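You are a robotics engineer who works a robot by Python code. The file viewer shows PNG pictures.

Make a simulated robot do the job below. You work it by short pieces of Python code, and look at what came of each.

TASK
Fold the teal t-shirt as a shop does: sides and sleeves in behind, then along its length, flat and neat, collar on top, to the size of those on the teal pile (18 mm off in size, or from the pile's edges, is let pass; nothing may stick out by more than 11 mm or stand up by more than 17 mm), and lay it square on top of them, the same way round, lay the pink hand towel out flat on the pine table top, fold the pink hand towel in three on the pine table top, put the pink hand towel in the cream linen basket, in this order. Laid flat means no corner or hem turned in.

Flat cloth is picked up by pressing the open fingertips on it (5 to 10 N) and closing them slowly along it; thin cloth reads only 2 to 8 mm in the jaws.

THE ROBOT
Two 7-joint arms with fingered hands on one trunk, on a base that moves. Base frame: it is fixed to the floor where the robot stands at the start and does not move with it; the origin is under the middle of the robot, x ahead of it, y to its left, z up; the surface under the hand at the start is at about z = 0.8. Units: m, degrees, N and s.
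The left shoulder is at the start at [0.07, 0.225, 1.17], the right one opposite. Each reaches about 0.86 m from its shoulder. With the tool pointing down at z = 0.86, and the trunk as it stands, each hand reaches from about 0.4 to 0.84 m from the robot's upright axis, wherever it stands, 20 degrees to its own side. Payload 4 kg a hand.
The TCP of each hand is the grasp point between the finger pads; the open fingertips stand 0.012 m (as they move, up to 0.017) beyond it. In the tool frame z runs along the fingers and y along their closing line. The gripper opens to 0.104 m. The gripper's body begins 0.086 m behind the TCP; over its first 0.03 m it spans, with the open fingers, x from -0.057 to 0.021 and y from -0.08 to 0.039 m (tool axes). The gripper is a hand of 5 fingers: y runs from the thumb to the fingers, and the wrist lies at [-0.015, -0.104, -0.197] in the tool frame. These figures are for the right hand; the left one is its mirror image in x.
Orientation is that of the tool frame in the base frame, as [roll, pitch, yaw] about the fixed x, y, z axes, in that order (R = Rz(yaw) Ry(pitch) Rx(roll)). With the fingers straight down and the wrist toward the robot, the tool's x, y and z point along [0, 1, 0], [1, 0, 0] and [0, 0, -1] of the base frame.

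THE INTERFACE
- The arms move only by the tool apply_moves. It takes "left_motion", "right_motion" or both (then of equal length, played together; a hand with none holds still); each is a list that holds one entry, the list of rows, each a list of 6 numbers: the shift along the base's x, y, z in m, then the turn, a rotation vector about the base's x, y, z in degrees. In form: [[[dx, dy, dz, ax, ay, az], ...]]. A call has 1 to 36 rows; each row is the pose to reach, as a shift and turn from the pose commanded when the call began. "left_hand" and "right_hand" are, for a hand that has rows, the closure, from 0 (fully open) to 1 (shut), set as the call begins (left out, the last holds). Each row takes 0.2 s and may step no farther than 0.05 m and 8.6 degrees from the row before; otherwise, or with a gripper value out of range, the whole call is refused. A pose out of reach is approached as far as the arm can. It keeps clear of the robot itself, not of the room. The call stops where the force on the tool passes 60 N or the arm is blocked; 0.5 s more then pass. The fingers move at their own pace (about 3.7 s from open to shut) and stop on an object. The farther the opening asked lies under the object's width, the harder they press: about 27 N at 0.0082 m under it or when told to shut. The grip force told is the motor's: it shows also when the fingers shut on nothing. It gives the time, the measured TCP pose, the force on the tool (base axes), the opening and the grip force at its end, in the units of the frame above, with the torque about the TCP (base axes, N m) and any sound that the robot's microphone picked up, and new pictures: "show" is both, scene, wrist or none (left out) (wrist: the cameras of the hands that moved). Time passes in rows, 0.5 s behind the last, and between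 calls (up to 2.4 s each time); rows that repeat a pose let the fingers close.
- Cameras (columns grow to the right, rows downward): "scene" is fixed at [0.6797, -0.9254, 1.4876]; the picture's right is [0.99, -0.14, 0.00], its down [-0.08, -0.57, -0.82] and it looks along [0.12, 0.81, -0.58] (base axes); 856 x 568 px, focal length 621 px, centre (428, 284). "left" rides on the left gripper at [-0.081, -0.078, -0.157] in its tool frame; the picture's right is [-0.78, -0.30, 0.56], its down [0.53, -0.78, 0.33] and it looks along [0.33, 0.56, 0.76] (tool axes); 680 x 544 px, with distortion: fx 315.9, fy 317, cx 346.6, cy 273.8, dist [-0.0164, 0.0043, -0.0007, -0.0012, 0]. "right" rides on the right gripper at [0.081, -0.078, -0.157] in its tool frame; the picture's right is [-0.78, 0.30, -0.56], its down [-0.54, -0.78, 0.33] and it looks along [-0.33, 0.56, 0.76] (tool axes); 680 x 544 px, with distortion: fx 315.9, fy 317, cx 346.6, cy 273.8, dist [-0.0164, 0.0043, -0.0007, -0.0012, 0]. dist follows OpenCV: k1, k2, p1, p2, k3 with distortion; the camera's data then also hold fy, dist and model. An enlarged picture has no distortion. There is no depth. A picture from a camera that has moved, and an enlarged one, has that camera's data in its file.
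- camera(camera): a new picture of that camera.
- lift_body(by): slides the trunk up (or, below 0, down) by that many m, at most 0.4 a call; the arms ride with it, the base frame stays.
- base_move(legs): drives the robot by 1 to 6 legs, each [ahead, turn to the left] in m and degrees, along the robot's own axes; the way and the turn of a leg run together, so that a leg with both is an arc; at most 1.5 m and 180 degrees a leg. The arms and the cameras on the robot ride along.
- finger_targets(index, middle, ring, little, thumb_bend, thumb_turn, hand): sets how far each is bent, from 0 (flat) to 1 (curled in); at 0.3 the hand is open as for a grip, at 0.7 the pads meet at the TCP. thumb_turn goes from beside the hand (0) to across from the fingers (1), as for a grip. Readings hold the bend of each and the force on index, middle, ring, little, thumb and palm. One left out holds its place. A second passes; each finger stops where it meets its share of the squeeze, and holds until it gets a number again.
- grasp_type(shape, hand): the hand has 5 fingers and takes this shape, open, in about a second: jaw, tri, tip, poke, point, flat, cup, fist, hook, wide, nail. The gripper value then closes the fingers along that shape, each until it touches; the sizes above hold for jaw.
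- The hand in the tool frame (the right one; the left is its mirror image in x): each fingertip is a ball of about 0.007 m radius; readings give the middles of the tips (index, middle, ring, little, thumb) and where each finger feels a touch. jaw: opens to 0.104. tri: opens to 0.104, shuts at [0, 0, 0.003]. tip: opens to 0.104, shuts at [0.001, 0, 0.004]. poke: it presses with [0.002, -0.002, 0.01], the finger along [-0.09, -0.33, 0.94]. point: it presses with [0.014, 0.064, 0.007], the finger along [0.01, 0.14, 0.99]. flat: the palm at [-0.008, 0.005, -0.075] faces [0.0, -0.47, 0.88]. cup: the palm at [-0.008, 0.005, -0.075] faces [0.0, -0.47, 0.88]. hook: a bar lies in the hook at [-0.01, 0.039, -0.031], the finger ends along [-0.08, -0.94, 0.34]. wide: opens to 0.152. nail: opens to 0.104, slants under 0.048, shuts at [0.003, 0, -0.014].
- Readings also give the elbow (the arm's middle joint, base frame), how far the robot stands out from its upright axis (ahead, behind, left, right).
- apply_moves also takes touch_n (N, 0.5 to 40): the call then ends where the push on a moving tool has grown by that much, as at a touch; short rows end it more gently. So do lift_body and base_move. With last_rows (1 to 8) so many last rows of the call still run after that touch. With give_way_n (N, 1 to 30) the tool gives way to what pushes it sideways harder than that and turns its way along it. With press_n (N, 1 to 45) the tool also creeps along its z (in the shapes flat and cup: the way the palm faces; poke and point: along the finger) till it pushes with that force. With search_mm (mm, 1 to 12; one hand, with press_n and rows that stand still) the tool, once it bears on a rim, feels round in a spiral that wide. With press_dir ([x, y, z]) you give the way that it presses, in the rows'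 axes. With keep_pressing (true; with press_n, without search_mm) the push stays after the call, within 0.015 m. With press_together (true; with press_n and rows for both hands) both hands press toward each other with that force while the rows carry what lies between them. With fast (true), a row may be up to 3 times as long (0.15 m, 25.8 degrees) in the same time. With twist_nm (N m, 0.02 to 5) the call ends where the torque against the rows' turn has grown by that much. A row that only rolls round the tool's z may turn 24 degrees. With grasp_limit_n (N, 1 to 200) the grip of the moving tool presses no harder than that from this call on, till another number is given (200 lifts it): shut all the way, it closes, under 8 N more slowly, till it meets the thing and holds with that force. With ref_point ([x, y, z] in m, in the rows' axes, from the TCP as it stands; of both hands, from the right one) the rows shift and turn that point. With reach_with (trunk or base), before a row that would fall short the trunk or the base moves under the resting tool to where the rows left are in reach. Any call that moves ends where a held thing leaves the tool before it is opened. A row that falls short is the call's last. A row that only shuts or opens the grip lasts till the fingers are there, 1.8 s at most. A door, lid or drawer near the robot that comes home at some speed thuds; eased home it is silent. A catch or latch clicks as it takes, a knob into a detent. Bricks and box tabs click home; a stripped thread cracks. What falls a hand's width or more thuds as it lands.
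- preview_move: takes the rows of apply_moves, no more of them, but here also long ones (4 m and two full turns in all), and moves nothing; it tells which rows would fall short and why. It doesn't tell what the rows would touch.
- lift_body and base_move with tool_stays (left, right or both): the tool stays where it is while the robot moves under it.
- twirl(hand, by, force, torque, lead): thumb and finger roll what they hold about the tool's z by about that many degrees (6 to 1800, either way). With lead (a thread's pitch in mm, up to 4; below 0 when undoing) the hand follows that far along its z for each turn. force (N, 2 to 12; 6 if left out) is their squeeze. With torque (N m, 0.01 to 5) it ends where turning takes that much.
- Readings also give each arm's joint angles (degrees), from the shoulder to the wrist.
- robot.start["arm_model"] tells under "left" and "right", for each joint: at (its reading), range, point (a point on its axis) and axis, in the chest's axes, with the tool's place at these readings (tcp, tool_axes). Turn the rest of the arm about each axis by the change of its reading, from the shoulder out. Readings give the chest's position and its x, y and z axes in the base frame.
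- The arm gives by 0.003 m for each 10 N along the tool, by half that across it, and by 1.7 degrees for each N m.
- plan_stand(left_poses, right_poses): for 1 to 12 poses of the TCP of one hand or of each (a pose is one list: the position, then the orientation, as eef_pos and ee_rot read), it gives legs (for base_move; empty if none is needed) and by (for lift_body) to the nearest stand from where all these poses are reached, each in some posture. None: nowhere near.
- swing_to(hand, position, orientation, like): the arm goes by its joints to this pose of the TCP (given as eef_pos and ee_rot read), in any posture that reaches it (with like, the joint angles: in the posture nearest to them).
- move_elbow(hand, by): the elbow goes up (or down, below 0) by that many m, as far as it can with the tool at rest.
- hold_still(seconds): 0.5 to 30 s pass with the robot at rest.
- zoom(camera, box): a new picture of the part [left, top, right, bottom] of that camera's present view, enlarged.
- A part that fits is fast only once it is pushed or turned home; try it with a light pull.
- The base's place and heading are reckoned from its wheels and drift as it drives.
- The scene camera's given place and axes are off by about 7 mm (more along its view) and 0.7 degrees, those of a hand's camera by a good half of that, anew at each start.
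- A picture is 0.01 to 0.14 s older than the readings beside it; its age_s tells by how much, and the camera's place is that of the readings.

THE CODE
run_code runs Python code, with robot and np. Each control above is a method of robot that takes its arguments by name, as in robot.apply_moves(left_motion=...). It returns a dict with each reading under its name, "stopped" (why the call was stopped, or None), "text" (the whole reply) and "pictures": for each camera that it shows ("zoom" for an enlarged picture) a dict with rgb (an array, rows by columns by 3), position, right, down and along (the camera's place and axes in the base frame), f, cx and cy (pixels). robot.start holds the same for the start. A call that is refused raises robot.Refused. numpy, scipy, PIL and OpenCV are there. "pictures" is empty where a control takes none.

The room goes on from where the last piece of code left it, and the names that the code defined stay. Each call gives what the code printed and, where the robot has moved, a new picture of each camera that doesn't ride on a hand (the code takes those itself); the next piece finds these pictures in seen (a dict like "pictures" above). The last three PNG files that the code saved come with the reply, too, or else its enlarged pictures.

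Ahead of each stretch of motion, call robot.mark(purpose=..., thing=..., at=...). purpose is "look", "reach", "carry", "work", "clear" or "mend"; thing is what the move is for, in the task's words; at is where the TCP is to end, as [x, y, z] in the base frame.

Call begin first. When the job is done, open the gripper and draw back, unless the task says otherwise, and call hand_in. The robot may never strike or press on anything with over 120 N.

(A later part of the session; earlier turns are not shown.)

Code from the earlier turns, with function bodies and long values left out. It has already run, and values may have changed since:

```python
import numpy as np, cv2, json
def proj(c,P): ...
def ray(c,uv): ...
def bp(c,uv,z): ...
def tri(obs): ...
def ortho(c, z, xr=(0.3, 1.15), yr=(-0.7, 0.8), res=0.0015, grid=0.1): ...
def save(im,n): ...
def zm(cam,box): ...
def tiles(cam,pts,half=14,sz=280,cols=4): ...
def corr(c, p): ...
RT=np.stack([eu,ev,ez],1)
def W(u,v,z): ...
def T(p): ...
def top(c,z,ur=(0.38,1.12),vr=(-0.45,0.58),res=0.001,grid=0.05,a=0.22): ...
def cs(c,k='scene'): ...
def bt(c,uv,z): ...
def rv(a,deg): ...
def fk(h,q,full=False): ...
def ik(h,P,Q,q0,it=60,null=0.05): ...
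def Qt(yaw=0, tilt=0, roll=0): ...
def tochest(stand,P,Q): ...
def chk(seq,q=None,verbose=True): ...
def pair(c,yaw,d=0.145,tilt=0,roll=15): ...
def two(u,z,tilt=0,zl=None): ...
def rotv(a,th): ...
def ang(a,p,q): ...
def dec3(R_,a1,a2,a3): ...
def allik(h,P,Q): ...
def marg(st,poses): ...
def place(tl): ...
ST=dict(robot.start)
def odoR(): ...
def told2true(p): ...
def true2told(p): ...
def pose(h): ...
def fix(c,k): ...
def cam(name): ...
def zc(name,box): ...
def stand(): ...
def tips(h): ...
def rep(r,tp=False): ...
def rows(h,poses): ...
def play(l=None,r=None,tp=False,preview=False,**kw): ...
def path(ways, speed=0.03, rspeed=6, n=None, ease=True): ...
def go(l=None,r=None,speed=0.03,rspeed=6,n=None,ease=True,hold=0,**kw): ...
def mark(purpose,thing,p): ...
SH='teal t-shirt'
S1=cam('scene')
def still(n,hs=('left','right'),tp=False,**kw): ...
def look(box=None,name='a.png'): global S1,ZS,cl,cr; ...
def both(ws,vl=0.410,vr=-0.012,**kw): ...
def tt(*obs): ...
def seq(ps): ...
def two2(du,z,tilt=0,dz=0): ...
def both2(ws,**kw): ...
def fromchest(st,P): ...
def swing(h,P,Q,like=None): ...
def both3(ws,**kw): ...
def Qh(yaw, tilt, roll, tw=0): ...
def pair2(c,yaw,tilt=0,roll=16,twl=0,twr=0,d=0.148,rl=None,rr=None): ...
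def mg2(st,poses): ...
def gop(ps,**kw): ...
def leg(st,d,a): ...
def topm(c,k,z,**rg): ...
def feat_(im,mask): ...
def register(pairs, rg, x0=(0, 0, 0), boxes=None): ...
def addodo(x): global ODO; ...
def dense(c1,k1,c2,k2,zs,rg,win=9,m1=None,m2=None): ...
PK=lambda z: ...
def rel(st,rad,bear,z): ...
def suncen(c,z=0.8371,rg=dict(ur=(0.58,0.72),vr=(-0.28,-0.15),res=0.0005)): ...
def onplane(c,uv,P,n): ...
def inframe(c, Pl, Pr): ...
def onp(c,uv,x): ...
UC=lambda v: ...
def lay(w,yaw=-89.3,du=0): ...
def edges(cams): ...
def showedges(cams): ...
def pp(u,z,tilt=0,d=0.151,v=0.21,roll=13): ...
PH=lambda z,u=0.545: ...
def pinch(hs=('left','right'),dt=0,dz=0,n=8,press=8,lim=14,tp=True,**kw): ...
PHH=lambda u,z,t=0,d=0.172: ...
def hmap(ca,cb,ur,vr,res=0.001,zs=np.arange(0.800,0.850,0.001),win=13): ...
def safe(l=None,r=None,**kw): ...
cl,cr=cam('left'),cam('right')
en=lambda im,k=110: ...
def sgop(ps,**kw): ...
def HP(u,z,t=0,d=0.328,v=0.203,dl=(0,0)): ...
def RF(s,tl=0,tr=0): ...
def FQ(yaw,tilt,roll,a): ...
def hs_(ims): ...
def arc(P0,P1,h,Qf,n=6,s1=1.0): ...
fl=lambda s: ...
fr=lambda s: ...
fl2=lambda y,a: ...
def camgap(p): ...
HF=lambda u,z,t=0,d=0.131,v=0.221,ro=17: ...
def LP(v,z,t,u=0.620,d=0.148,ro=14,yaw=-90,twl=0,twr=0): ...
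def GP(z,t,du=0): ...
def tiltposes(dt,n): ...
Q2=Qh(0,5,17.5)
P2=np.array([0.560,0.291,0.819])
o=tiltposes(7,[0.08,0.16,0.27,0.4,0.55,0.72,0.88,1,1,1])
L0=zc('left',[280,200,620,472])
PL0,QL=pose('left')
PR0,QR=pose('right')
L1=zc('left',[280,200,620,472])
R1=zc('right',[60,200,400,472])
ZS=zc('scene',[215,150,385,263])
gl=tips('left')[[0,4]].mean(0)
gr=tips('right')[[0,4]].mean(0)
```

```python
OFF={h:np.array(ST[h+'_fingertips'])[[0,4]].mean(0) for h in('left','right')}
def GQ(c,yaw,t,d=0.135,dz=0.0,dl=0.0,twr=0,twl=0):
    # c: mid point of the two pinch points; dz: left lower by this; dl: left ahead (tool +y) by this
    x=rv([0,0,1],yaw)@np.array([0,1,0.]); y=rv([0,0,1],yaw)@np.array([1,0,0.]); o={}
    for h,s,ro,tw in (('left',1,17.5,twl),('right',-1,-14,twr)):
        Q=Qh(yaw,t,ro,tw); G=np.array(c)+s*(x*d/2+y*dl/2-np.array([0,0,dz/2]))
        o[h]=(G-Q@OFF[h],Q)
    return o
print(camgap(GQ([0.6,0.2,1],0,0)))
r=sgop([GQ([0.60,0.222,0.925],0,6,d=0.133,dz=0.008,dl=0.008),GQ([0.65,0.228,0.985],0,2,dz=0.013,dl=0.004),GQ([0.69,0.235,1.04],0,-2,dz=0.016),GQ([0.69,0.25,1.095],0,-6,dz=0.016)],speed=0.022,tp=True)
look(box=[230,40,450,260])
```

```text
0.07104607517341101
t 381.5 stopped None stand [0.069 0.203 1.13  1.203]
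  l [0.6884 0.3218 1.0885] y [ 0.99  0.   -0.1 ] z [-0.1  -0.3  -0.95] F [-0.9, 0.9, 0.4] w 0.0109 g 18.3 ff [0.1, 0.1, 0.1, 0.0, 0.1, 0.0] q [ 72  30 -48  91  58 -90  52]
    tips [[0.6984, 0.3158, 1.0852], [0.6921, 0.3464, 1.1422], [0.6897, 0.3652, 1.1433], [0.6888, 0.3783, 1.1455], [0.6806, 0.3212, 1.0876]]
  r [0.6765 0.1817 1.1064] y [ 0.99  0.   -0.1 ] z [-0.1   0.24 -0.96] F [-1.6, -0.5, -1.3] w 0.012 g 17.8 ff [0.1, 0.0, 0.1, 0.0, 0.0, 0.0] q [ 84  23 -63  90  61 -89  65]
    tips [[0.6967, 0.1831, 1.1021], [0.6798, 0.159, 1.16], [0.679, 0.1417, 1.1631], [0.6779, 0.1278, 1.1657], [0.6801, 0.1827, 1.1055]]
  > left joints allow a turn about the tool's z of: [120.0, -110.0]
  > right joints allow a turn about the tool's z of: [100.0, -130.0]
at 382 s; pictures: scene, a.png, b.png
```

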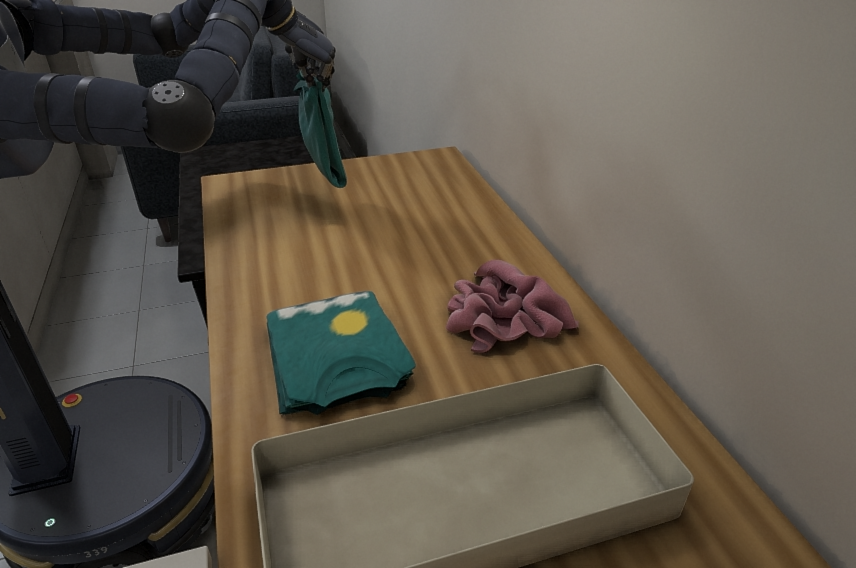

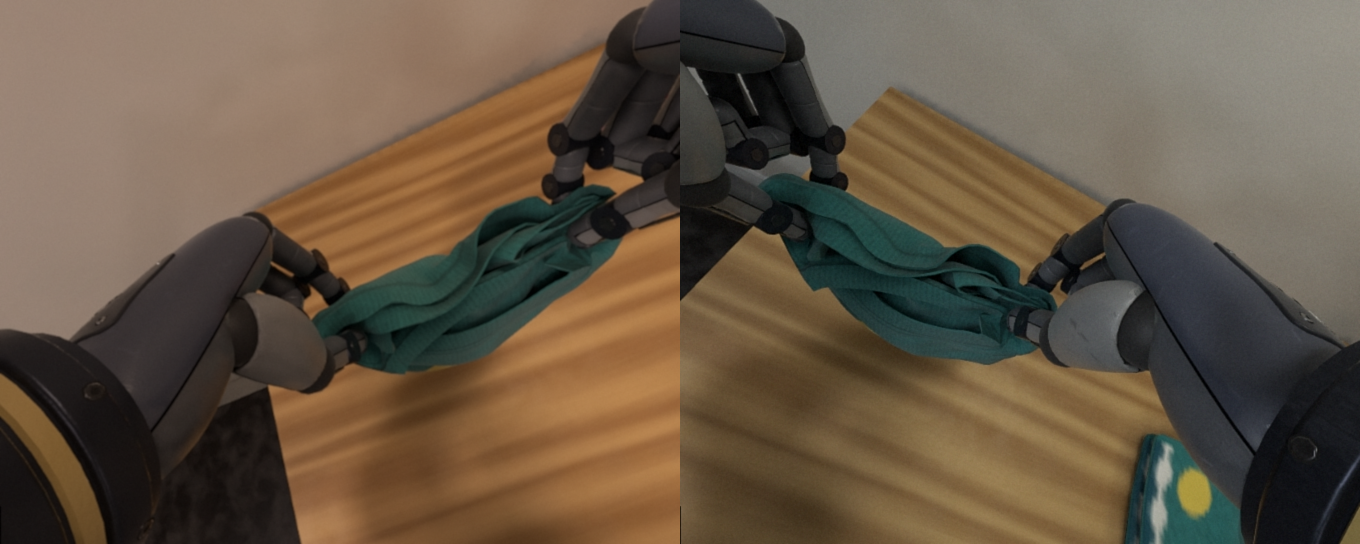

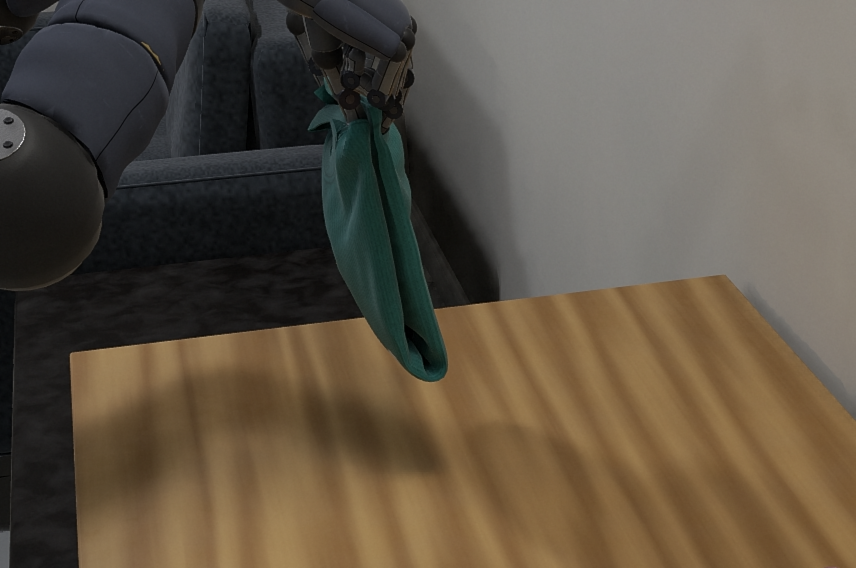

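```python
st=stand()
s1=leg(st,0,-42); s2=leg(s1,0.215,-13); print(np.round(s1,3),np.round(s2,3))
for t in (-10,-20):
  for yaw in (-75,-90):
    A=GQ([0.615,-0.135,1.09],yaw,t,dz=0.016)
    print(t,yaw,[mg2(leg(s1,0.215*f,-13*f),A) for f in (0,0.33,0.66,1)])
way=[(-0.135,1.06,-20),(-0.15,1.01,-22),(-0.22,0.95,-30),(-0.28,0.90,-38),(-0.325,0.865,-45)]
print([mg2(s2,GQ([0.62,v,z],-90,t)) for v,z,t in way])
```

```text
[  0.069   0.203 -40.87    1.203] [  0.214   0.045 -53.87    1.203]
-10 -75 [[37, 31], [47, 27], [40, 23], [22, 16]]
-10 -90 [[11, 24], [42, 21], [45, 16], [30, 9]]
-20 -75 [[20, 32], [39, 30], [40, 26], [27, 20]]
-20 -90 [[-99, 28], [36, 26], [38, 21], [34, 15]]
[[34, 13], [36, 16], [41, 28], [39, 37], [25, 41]]
at 382 s; pictures: none, as the robot has not moved
```

```python
r=rep(robot.base_move(legs=[[0,-42]]))
r=sgop([GQ([0.612,-0.13,1.09],-74,-12,dz=0.016)],speed=0.025,rspeed=4.5)
r=rep(robot.base_move(legs=[[0.215,-13]],tool_stays='both'),True)
look(box=[200,100,480,430])
```

```text
t 387.3 stopped None stand [  0.065   0.202 -40.97    1.203]
  l [ 0.6083 -0.1223  1.0885] y [ 0.74 -0.67 -0.1 ] z [-0.27 -0.15 -0.95] F [0.7, -1.4, 0.3] w 0.0087 g 17.7 ff [0.0, 0.0, 0.0, 0.1, 0.1, 0.0] q [ 72  30 -48  91  59 -89  52]
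  r [ 0.5059 -0.2188  1.106 ] y [ 0.74 -0.66 -0.1 ] z [ 0.09  0.25 -0.96] F [-1.0, 0.8, -1.2] w 0.012 g 17.9 ff [0.1, 0.0, 0.0, 0.0, 0.1, 0.0] q [ 84  23 -63  90  61 -89  65]
t 389.9 stopped None stand [  0.065   0.202 -40.97    1.202]
  l [ 0.6815 -0.1086  1.0842] y [ 0.27 -0.94 -0.21] z [-0.34  0.11 -0.93] F [1.8, -0.2, 1.2] w 0.0087 g 17.9 ff [0.0, 0.0, 0.0, 0.1, 0.0, 0.0] q [ 81  23 -46  53  76 -92  -2]
  r [ 0.5432 -0.136   1.1027] y [ 0.27 -0.94 -0.21] z [ 0.18  0.26 -0.95] F [-1.3, 0.3, -1.5] w 0.0073 g 18.1 ff [0.0, 0.0, 0.0, 0.0, 0.0, 0.1] q [  92    7  -73   82   61 -102  107]
  > left joints allow a turn about the tool's z of: [30.0, -100.0]
  > right joints allow a turn about the tool's z of: [70.0, -180.0]
t 395.4 stopped None stand [  0.213   0.049 -53.57    1.202]
  l [ 0.6812 -0.1039  1.0844] y [ 0.27 -0.94 -0.21] z [-0.35  0.11 -0.93] F [1.1, -2.7, -0.7] w 0.0087 g 18.2 ff [0.0, 0.1, 0.0, 0.0, 0.1, 0.1] q [ 46  79 -25 122 100 -83  28]
    tips [[0.6825, -0.1145, 1.0801], [0.708, -0.106, 1.1372], [0.7254, -0.0985, 1.1383], [0.7379, -0.0943, 1.1404], [0.6767, -0.0975, 1.085]]
  r [ 0.543  -0.1319  1.1025] y [ 0.27 -0.94 -0.21] z [ 0.17  0.26 -0.95] F [-0.4, 0.8, -0.2] w 0.007 g 17.6 ff [0.0, 0.0, 0.0, 0.0, 0.1, 0.0] q [  92  -10  -72  108   70 -116  136]
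    tips [[0.548, -0.1485, 1.0955], [0.5249, -0.1479, 1.1555], [0.5073, -0.1509, 1.1589], [0.4937, -0.1539, 1.1617], [0.5422, -0.134, 1.0993]]
at 396 s; pictures: scene, a.png, b.png
```

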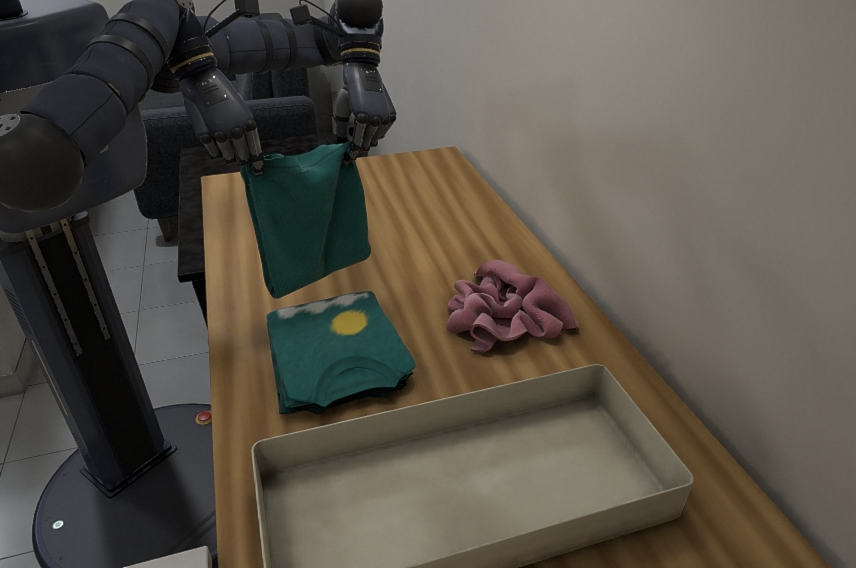

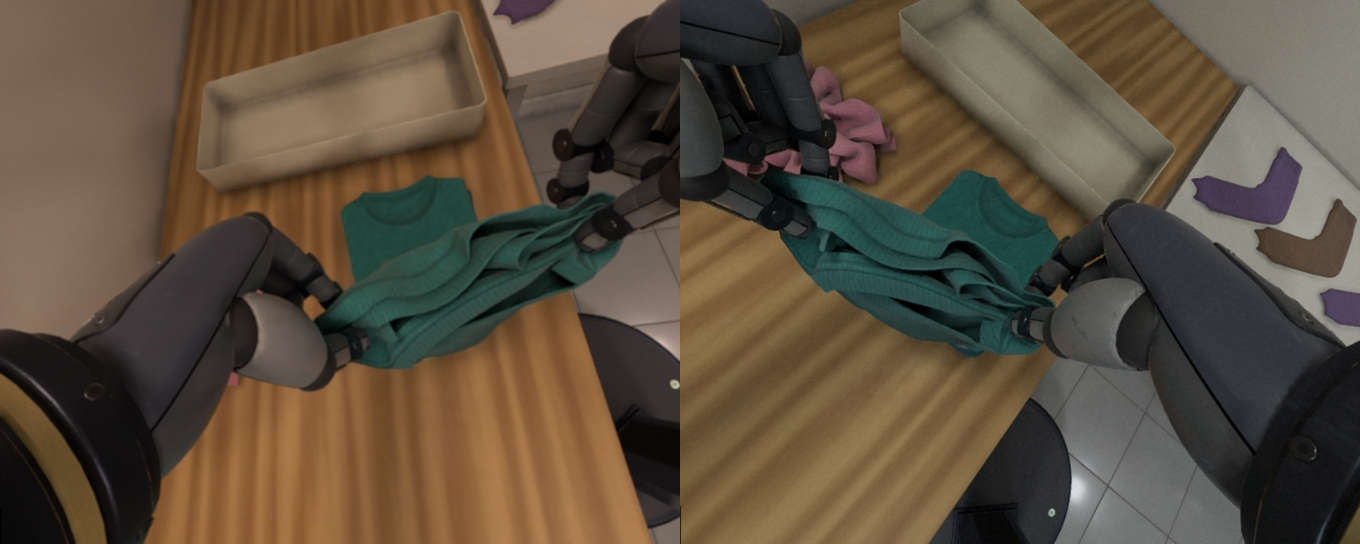

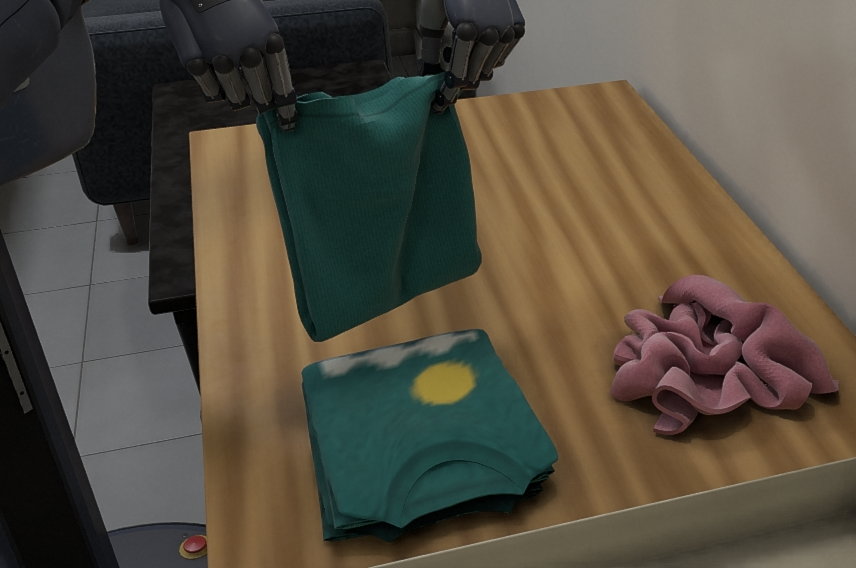

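```python
print('tips scene',bt(ZS,(404,527),0.835),bt(ZS,(522,493),0.835))
print('tips left',bt(cl,(429,175),0.835),bt(cl,(363,193),0.835))
print('tips right',bt(cr,(1047-680,219),0.835),bt(cr,(965-680,170),0.835))
showedges([(cl,'left'),(cr,'right'),(S1,'scene')])
for px in ((316,340),(480,268)):
    print(px,[bt(ZS,px,z).tolist() for z in (0.89,0.90,0.91,0.92)])
L1=zc('left',[340,150,680,422]); R1=zc('right',[60,150,400,422]); save(hs_([en(L1['rgb'],90),en(R1['rgb'],90)]),'a.png')
Z1=zc('scene',[220,120,400,310]); save(en(Z1['rgb'],80),'b.png')
```

```text
tips scene [ 0.5795 -0.3838  0.835 ] [ 0.6827 -0.3745  0.835 ]
tips left [ 0.5876 -0.3734  0.835 ] [ 0.6948 -0.3652  0.835 ]
tips right [ 0.583  -0.3751  0.835 ] [ 0.733  -0.3411  0.835 ]
left near [(-0.76, -11.0), (-0.68, -10.0), (-0.6, -12.0), (-0.52, -9.0), (-0.44, -11.0), (-0.36, -10.0), (-0.1, -7.5), (-0.02, -7.5), (0.1, -7.5)] left []
right near [(-0.8, -7.0), (-0.72, -7.0), (-0.64, -8.0), (-0.06, -3.5), (0.04, -4.0)] left []
scene near [(-0.54, 3.0), (-0.46, 3.0), (-0.38, 3.0), (-0.28, 2.0), (-0.2, 1.5), (0.46, 5.0)] left [(0.87, -8.5), (0.93, -5.0), (0.99, -6.0), (1.05, -4.5)]
(316, 340) [[0.5384, -0.177, 0.89], [0.5381, -0.1912, 0.9], [0.5378, -0.2054, 0.91], [0.5376, -0.2196, 0.92]]
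(480, 268) [[0.714, -0.0994, 0.89], [0.7108, -0.1149, 0.9], [0.7076, -0.1304, 0.91], [0.7043, -0.1459, 0.92]]
at 396 s; pictures: a.png, b.png
```

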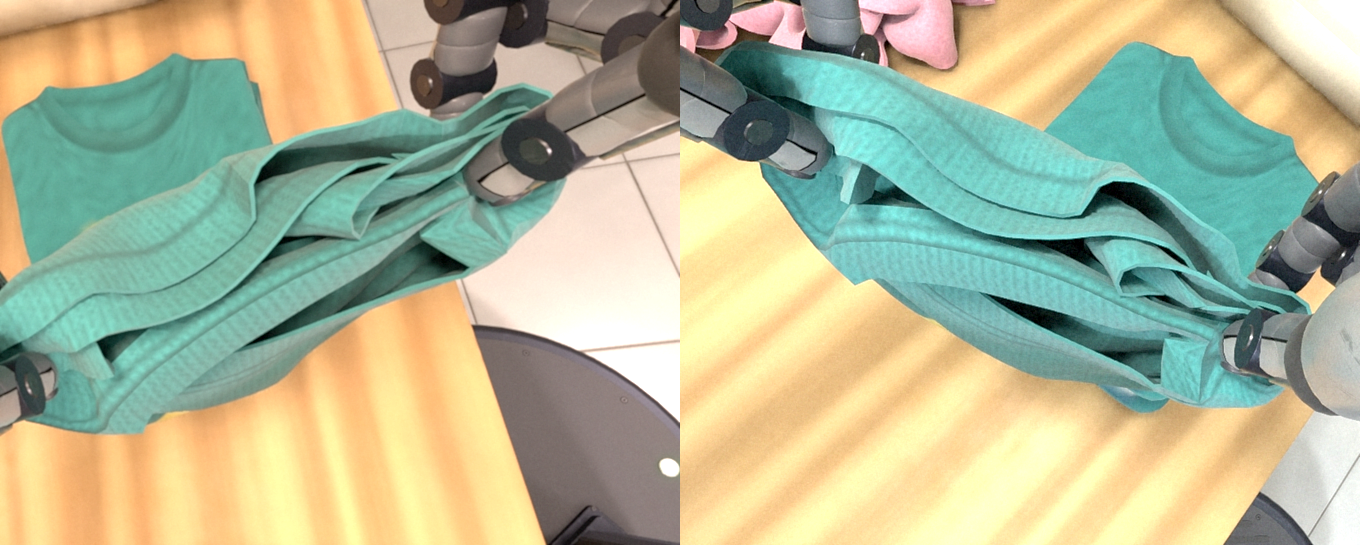

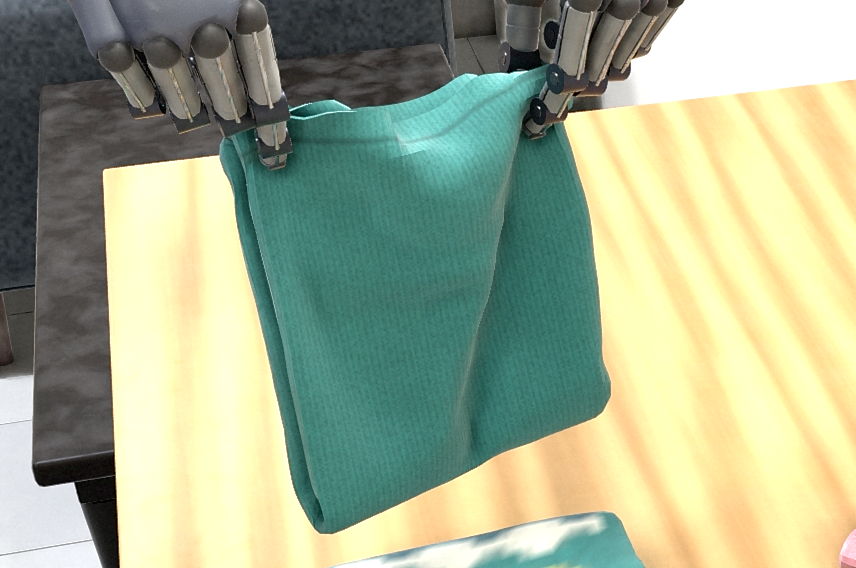

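```python
addodo([-0.009,-0.008,0])
OFF={h:np.array(ST[h+'_fingertips'])[[0,4]].mean(0) for h in('left','right')}
print(OFF,np.linalg.norm((tips('left')[[0,4]].mean(0)-tips('right')[[0,4]].mean(0))[:2]))
r=sgop([GQ([0.606,-0.125,1.07],-83,-13,d=0.138,dz=0.022),GQ([0.608,-0.116,1.045],-90,-14,d=0.138,dz=0.027)],speed=0.014,rspeed=3.5,tp=True)
look(box=[220,150,440,420])
L1=zc('left',[300,150,680,454]); R1=zc('right',[20,150,400,454]); save(hs_([en(L1['rgb'],90),en(R1['rgb'],90)]),'a.png'); save(en(ZS['rgb'],90),'b.png')
```

```text
ODO [-0.00536309 -0.00604739  0.21047346]
{'left': array([-0.0016 ,  0.0019 ,  0.00205]), 'right': array([-0.0013 ,  0.0104 ,  0.00275])} 0.1390619570053312
t 398.2 stopped None stand [  0.204   0.041 -53.57    1.203]
  l [ 0.6792 -0.114   1.0332] y [ 0.   -0.97 -0.24] z [-0.3   0.23 -0.93] F [1.2, -1.0, 2.6] w 0.0084 g 18.3 ff [0.0, 0.0, 0.0, 0.1, 0.0, 0.1] q [ 43  74 -29 117 100 -85   9]
    tips [[0.6771, -0.1235, 1.0271], [0.7039, -0.1252, 1.0858], [0.7227, -0.1229, 1.0872], [0.7358, -0.1224, 1.0894], [0.6751, -0.1065, 1.0349]]
  r [ 0.5394 -0.1069  1.0635] y [ 0.   -0.97 -0.24] z [ 0.24  0.23 -0.94] F [-0.4, 0.2, 0.2] w 0.007 g 17.4 ff [0.1, 0.0, 0.0, 0.0, 0.0, 0.0] q [ 100  -17  -83  103   80 -108  160]
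    tips [[0.5396, -0.124, 1.056], [0.5173, -0.1188, 1.116], [0.4995, -0.1169, 1.1194], [0.4856, -0.1161, 1.1222], [0.538, -0.1086, 1.0603]]
  > left joints allow a turn about the tool's z of: [160.0, -180.0]
  > right joints allow a turn about the tool's z of: [10.0, -130.0]
at 399 s; pictures: scene, a.png, b.png
```

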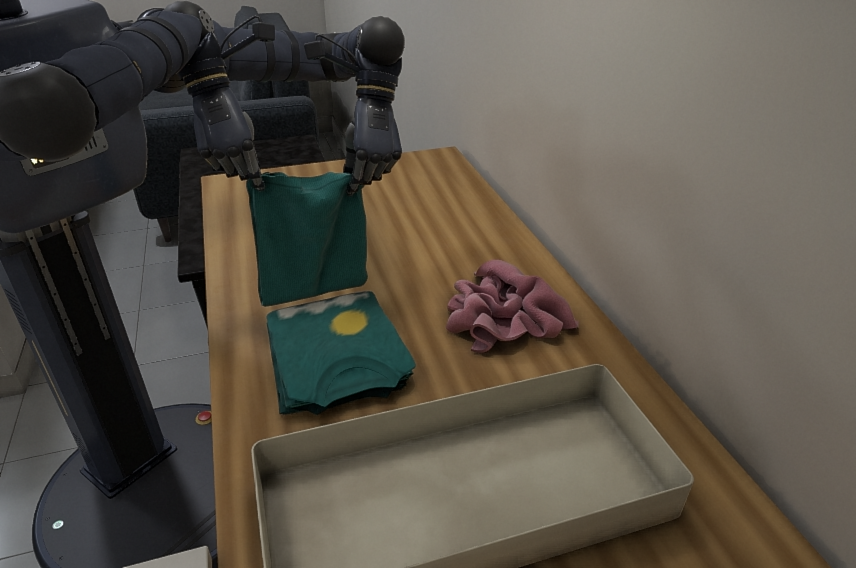

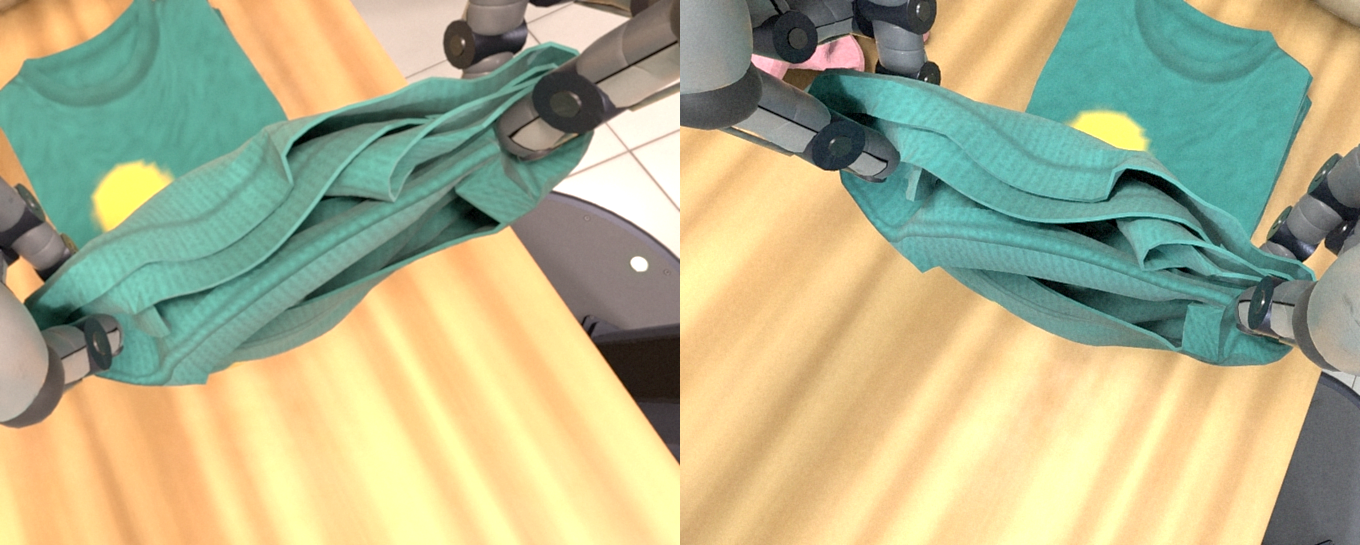

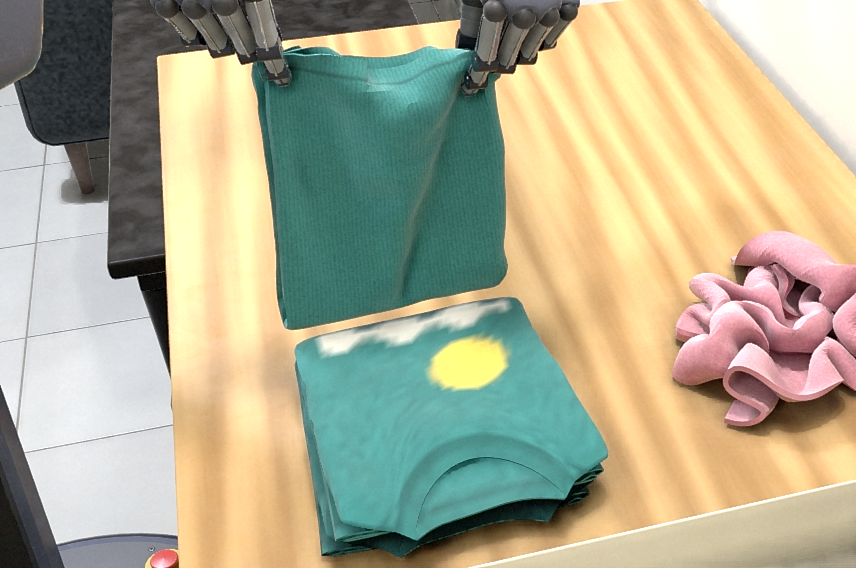

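```python
for px in ((283,326),(506,280),(400,308)):
    print(px,[bt(ZS,px,z).tolist() for z in (0.84,0.85,0.86)])
print('pile',bt(ZS,(295,347),0.833),bt(ZS,(521,300),0.833),bt(ZS,(400,319),0.835))
for h in('left','right'):
    print(h,np.round(proj(ZS,(tips(h)[0]@RT.T)[None]),1))
print(suncen(ZS))
```

```text
(283, 326) [[0.5146, -0.1208, 0.84], [0.5148, -0.1348, 0.85], [0.5149, -0.1488, 0.86]]
(506, 280) [[0.7033, -0.1102, 0.84], [0.7005, -0.1243, 0.85], [0.6977, -0.1385, 0.86]]
(400, 308) [[0.6098, -0.1241, 0.84], [0.6084, -0.138, 0.85], [0.6071, -0.1519, 0.86]]
pile [ 0.5211 -0.1426  0.833 ] [ 0.7107 -0.133   0.833 ] [ 0.6079 -0.1325  0.835 ]
left [[464.7  94.5]]
right [[275.1  83.8]]
[ 0.6785  0.62   -0.178  -0.2395]
at 399 s; pictures: none, as the robot has not moved
```

```python
def LQ(u,v,z,t,th,d=0.138,e=0.027): return GQ([u,v,z],-90,t,d=d,dz=e*np.cos(np.radians(th)),dl=-e*np.sin(np.radians(th)))
mark('carry',SH,[0.689,-0.303,0.868])
r=sgop([LQ(0.616,-0.119,1.038,-15,0),LQ(0.616,-0.128,1.028,-16,3),LQ(0.616,-0.165,1.021,-19,12),LQ(0.617,-0.218,0.996,-25,30),LQ(0.618,-0.263,0.955,-32,50),LQ(0.619,-0.296,0.908,-39,70)],speed=0.015,rspeed=4)
look(box=[230,215,450,425])
save(hs_([en(top(c,0.855,ur=(0.48,0.77),vr=(-0.42,-0.08),res=0.0007,grid=0.02),90) for c in (cl,cr,ZS)]),'c.png')
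```

```text
t 403.7 stopped None stand [  0.204   0.041 -53.57    1.203]
  l [ 0.6903 -0.2833  0.9056] y [-0.   -0.78 -0.63] z [-0.3   0.6  -0.74] F [0.3, 0.3, 3.9] w 0.0081 g 17.3 ff [0.0, 0.1, 0.0, 0.0, 0.0, 0.0] q [  63   29  -55   67   74 -101    5]
  r [ 0.5508 -0.3029  0.9214] y [-0.   -0.78 -0.63] z [ 0.24  0.61 -0.75] F [-2.5, 1.4, -1.3] w 0.0064 g 18.5 ff [0.0, 0.0, 0.1, 0.1, 0.1, 0.0] q [ 82  16 -92  93  78 -76 124]
  > left joints allow a turn about the tool's z of: [50.0, -120.0]
  > right joints allow a turn about the tool's z of: [100.0, -70.0]
at 404 s; pictures: scene, a.png, b.png, c.png
```

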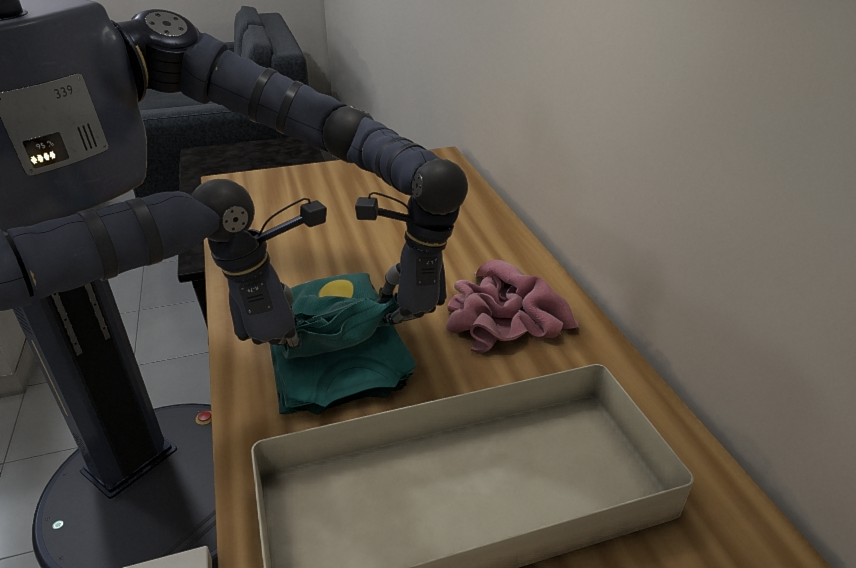

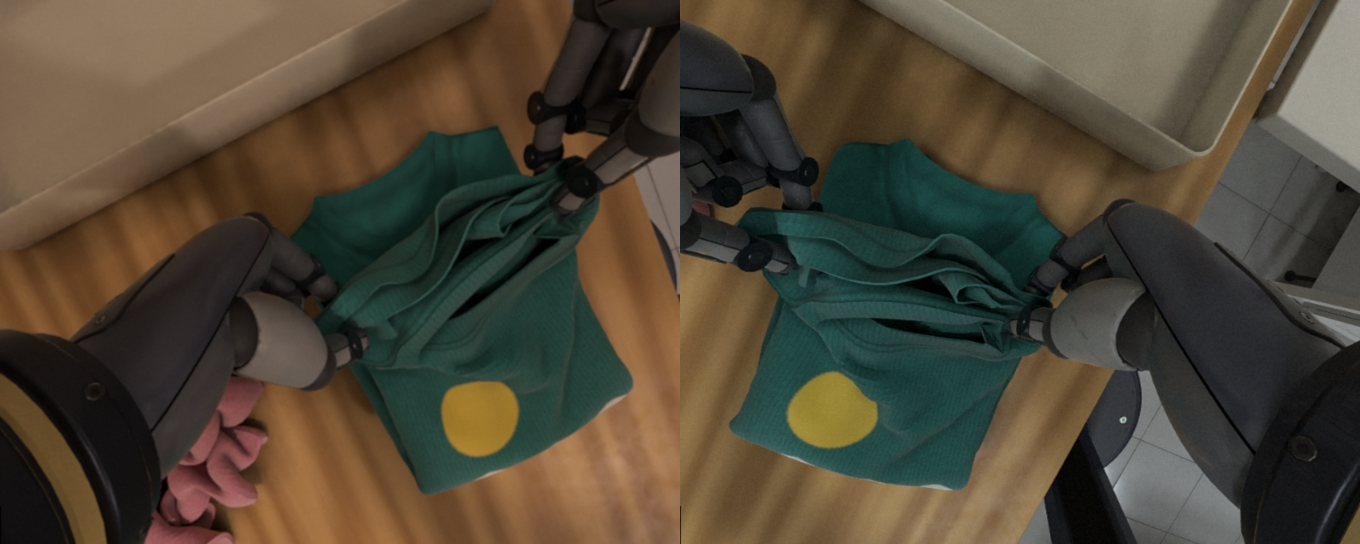

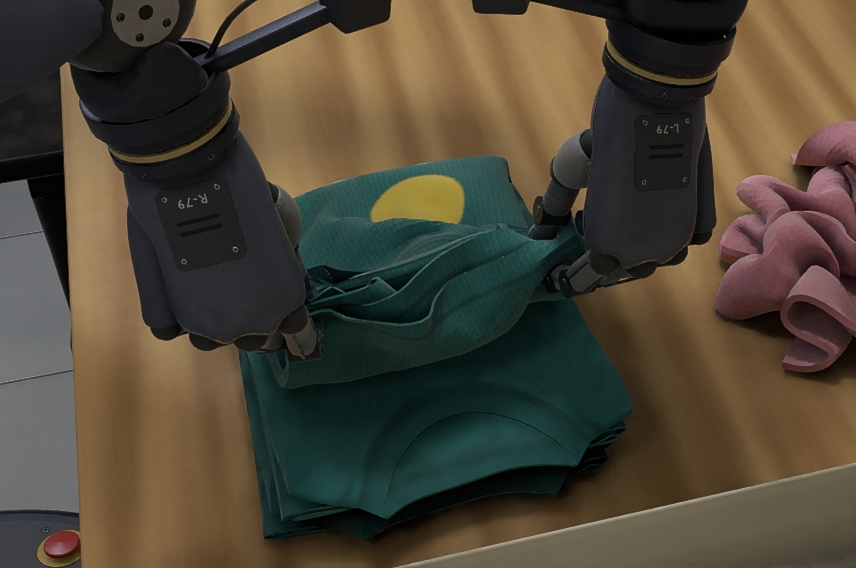

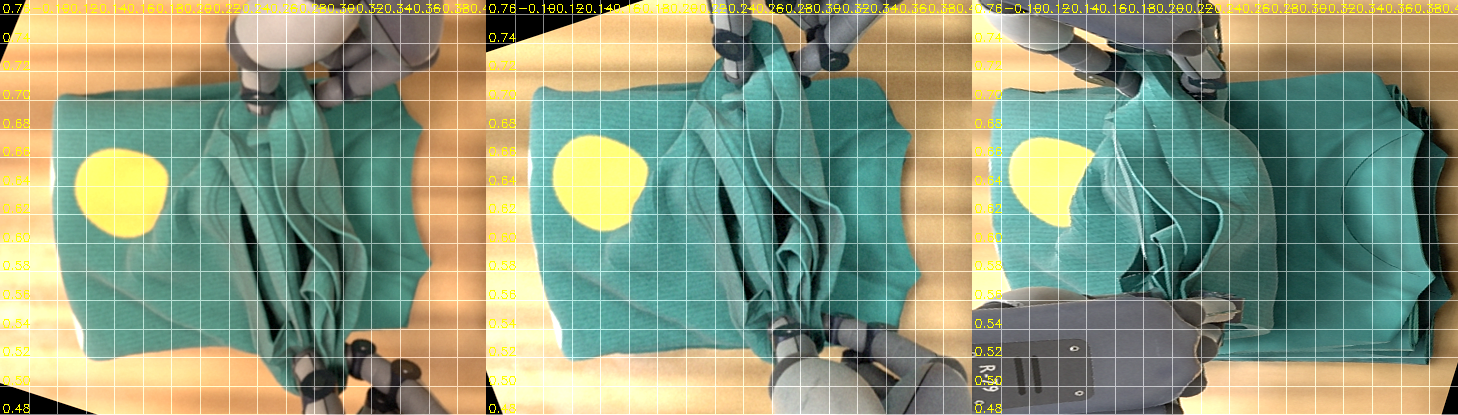

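```python
def LQ(u,v,z,t,th,d=0.138,e=0.027,twr=0): return GQ([u,v,z],-90,t,d=d,dz=e*np.cos(np.radians(th)),dl=-e*np.sin(np.radians(th)),twr=twr)
mark('mend',SH,[0.685,-0.095,1.01])
up=[LQ(0.618,-0.258,0.958,-32,50),LQ(0.617,-0.20,1.008,-24,28,twr=4),LQ(0.616,-0.14,1.042,-18,8,twr=10),LQ(0.616,-0.10,1.045,-17,0,twr=14),LQ(0.616,-0.093,1.019,-17,0,twr=14)]
r=sgop(up,speed=0.02,rspeed=4.5)
mark('carry',SH,[0.689,-0.303,0.868])
dn=[LQ(0.616,-0.128,1.013,-18,3,twr=10),LQ(0.616,-0.173,1.006,-21,15,twr=5),LQ(0.617,-0.219,0.983,-26,32),LQ(0.618,-0.260,0.948,-32,50),LQ(0.619,-0.290,0.905,-39,70)]
r=sgop(dn,speed=0.015,rspeed=4)
look(box=[230,215,450,425])
save(hs_([en(top(c,0.855,ur=(0.48,0.77),vr=(-0.40,-0.05),res=0.0007,grid=0.05),90) for c in (cl,cr,ZS)]),'c.png')
```

```text
t 407.6 stopped None stand [  0.204   0.041 -53.57    1.203]
  l [ 0.6872 -0.0918  1.0079] y [ 0.   -0.96 -0.29] z [-0.3   0.28 -0.91] F [0.4, -2.0, 1.2] w 0.0081 g 18.4 ff [0.1, 0.0, 0.1, 0.0, 0.1, 0.0] q [ 38  77 -29 117 100 -82   5]
  r [ 0.5447 -0.0835  1.0385] y [ 0.23 -0.94 -0.23] z [ 0.24  0.29 -0.93] F [-0.8, 0.1, -2.2] w 0.0062 g 18.1 ff [0.0, 0.0, 0.0, 0.0, 0.1, 0.1] q [105 -16 -90 108  77 -94 154]
  > left joints allow a turn about the tool's z of: [170.0, -170.0]
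  > right joints allow a turn about the tool's z of: [30.0, -220.0]
t 412.2 stopped None stand [  0.204   0.041 -53.57    1.204]
  l [ 0.69   -0.2769  0.902 ] y [ 0.   -0.78 -0.63] z [-0.3   0.6  -0.74] F [0.0, -1.2, 3.1] w 0.0081 g 18.0 ff [0.1, 0.0, 0.0, 0.0, 0.1, 0.0] q [  62   30  -54   68   73 -101    5]
  r [ 0.5504 -0.2967  0.9181] y [ 0.   -0.78 -0.63] z [ 0.25  0.61 -0.75] F [-1.8, 1.7, -0.6] w 0.0062 g 18.0 ff [0.1, 0.0, 0.1, 0.1, 0.0, 0.0] q [ 84  16 -95  94  79 -72 125]
  > left joints allow a turn about the tool's z of: [60.0, -120.0]
  > right joints allow a turn about the tool's z of: [100.0, -70.0]
at 412 s; pictures: scene, a.png, b.png, c.png
```

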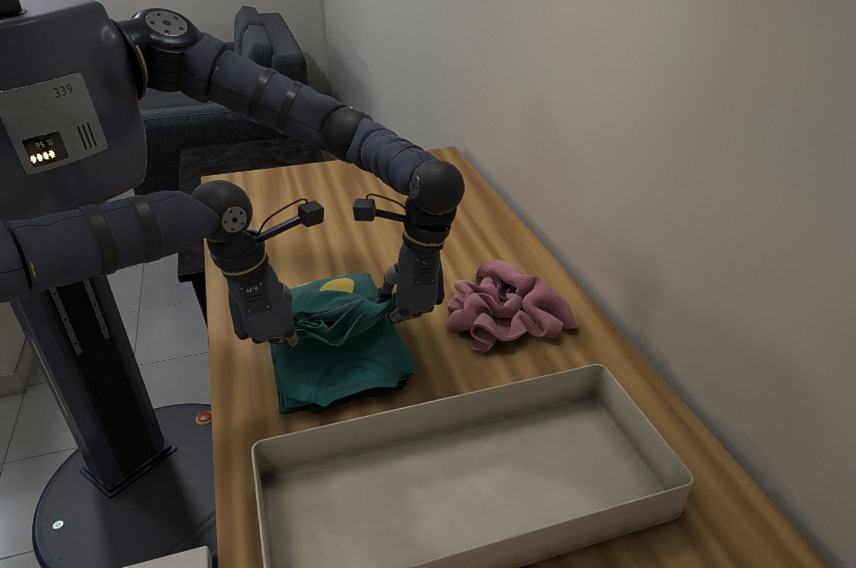

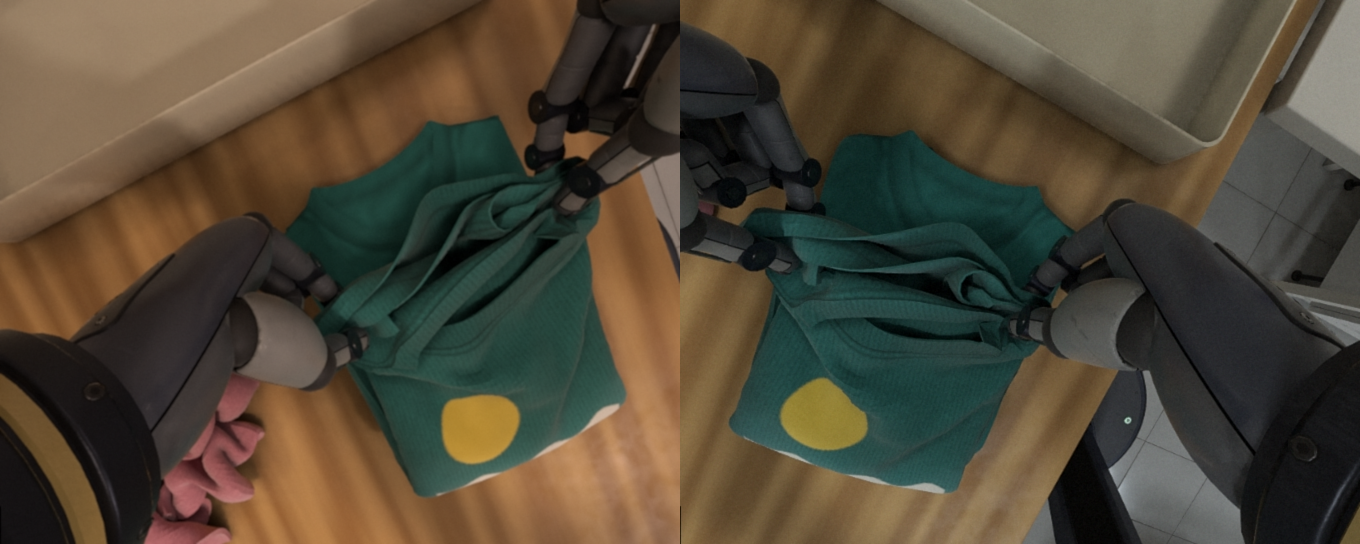

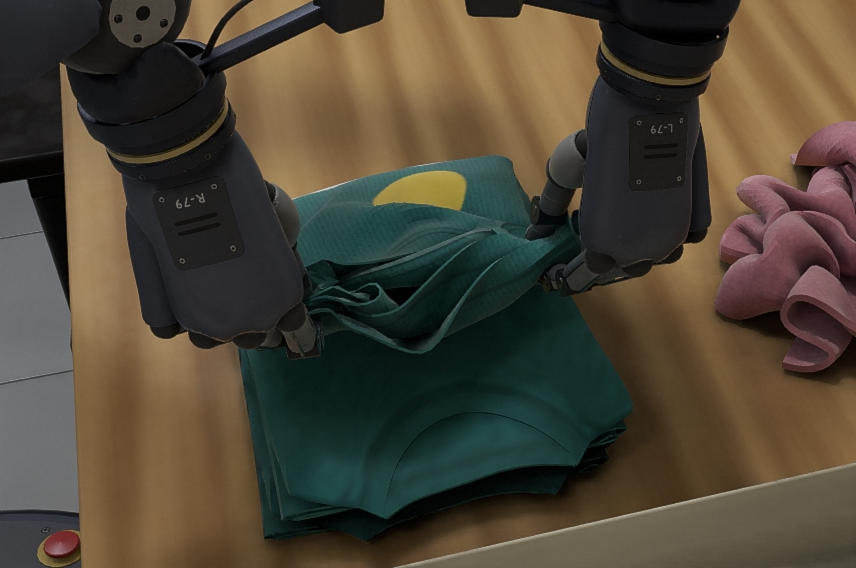

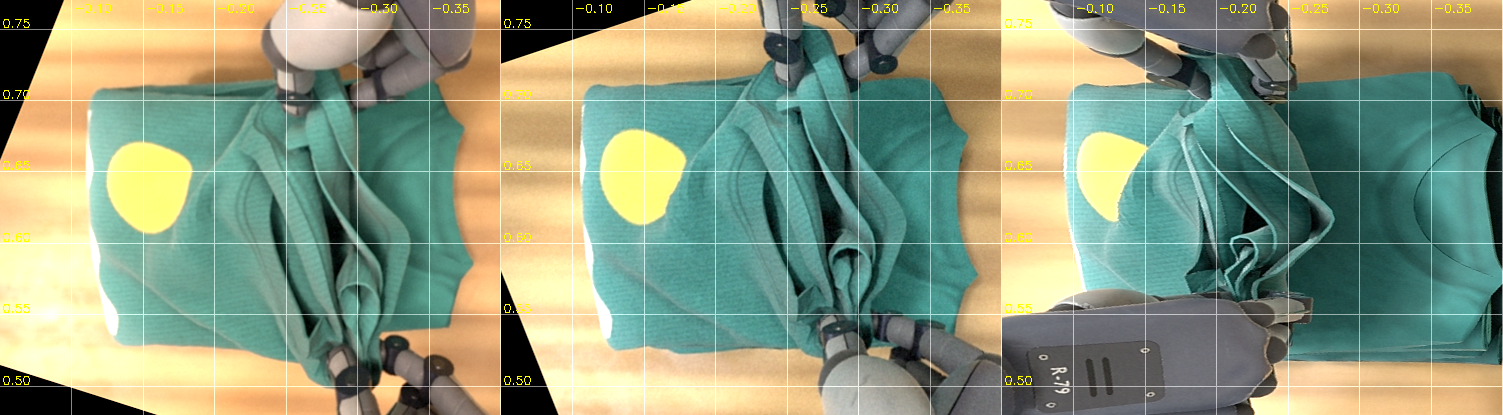

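```python
r=sgop([LQ(0.620,-0.305,0.888,-43,78,e=0.02),LQ(0.621,-0.317,0.872,-46,88,e=0.012,d=0.14)],speed=0.01,rspeed=3,tp=True)
look(box=[230,215,450,425])
save(hs_([en(top(c,0.86,ur=(0.48,0.77),vr=(-0.40,-0.05),res=0.0007,grid=0.05),90) for c in (cl,cr,ZS)]),'c.png')
```

```text
t 414.2 stopped None stand [  0.204   0.041 -53.57    1.204]
  l [ 0.6923 -0.3104  0.8748] y [-0.   -0.7  -0.72] z [-0.3   0.68 -0.66] F [1.3, -0.6, 3.6] w 0.0081 g 18.4 ff [0.0, 0.0, 0.1, 0.0, 0.0, 0.0] q [  67   17  -59   45   70 -101   -2]
    tips [[0.6898, -0.3162, 0.8649], [0.7172, -0.3477, 0.9135], [0.736, -0.3465, 0.9158], [0.7491, -0.3472, 0.9179], [0.6905, -0.3049, 0.8788]]
  r [ 0.5521 -0.3177  0.8816] y [-0.   -0.7  -0.72] z [ 0.24  0.7  -0.68] F [-1.8, 1.4, -1.4] w 0.0062 g 17.9 ff [0.1, 0.0, 0.0, 0.0, 0.0, 0.0] q [ 78  17 -94  86  84 -69 114]
    tips [[0.5536, -0.3284, 0.8666], [0.5303, -0.3558, 0.9198], [0.5125, -0.356, 0.9238], [0.4986, -0.3568, 0.9266], [0.5517, -0.3178, 0.8783]]
  > left joints allow a turn about the tool's z of: [20.0, -90.0]
  > right joints allow a turn about the tool's z of: [80.0, -70.0]
at 414 s; pictures: scene, a.png, b.png, c.png
```

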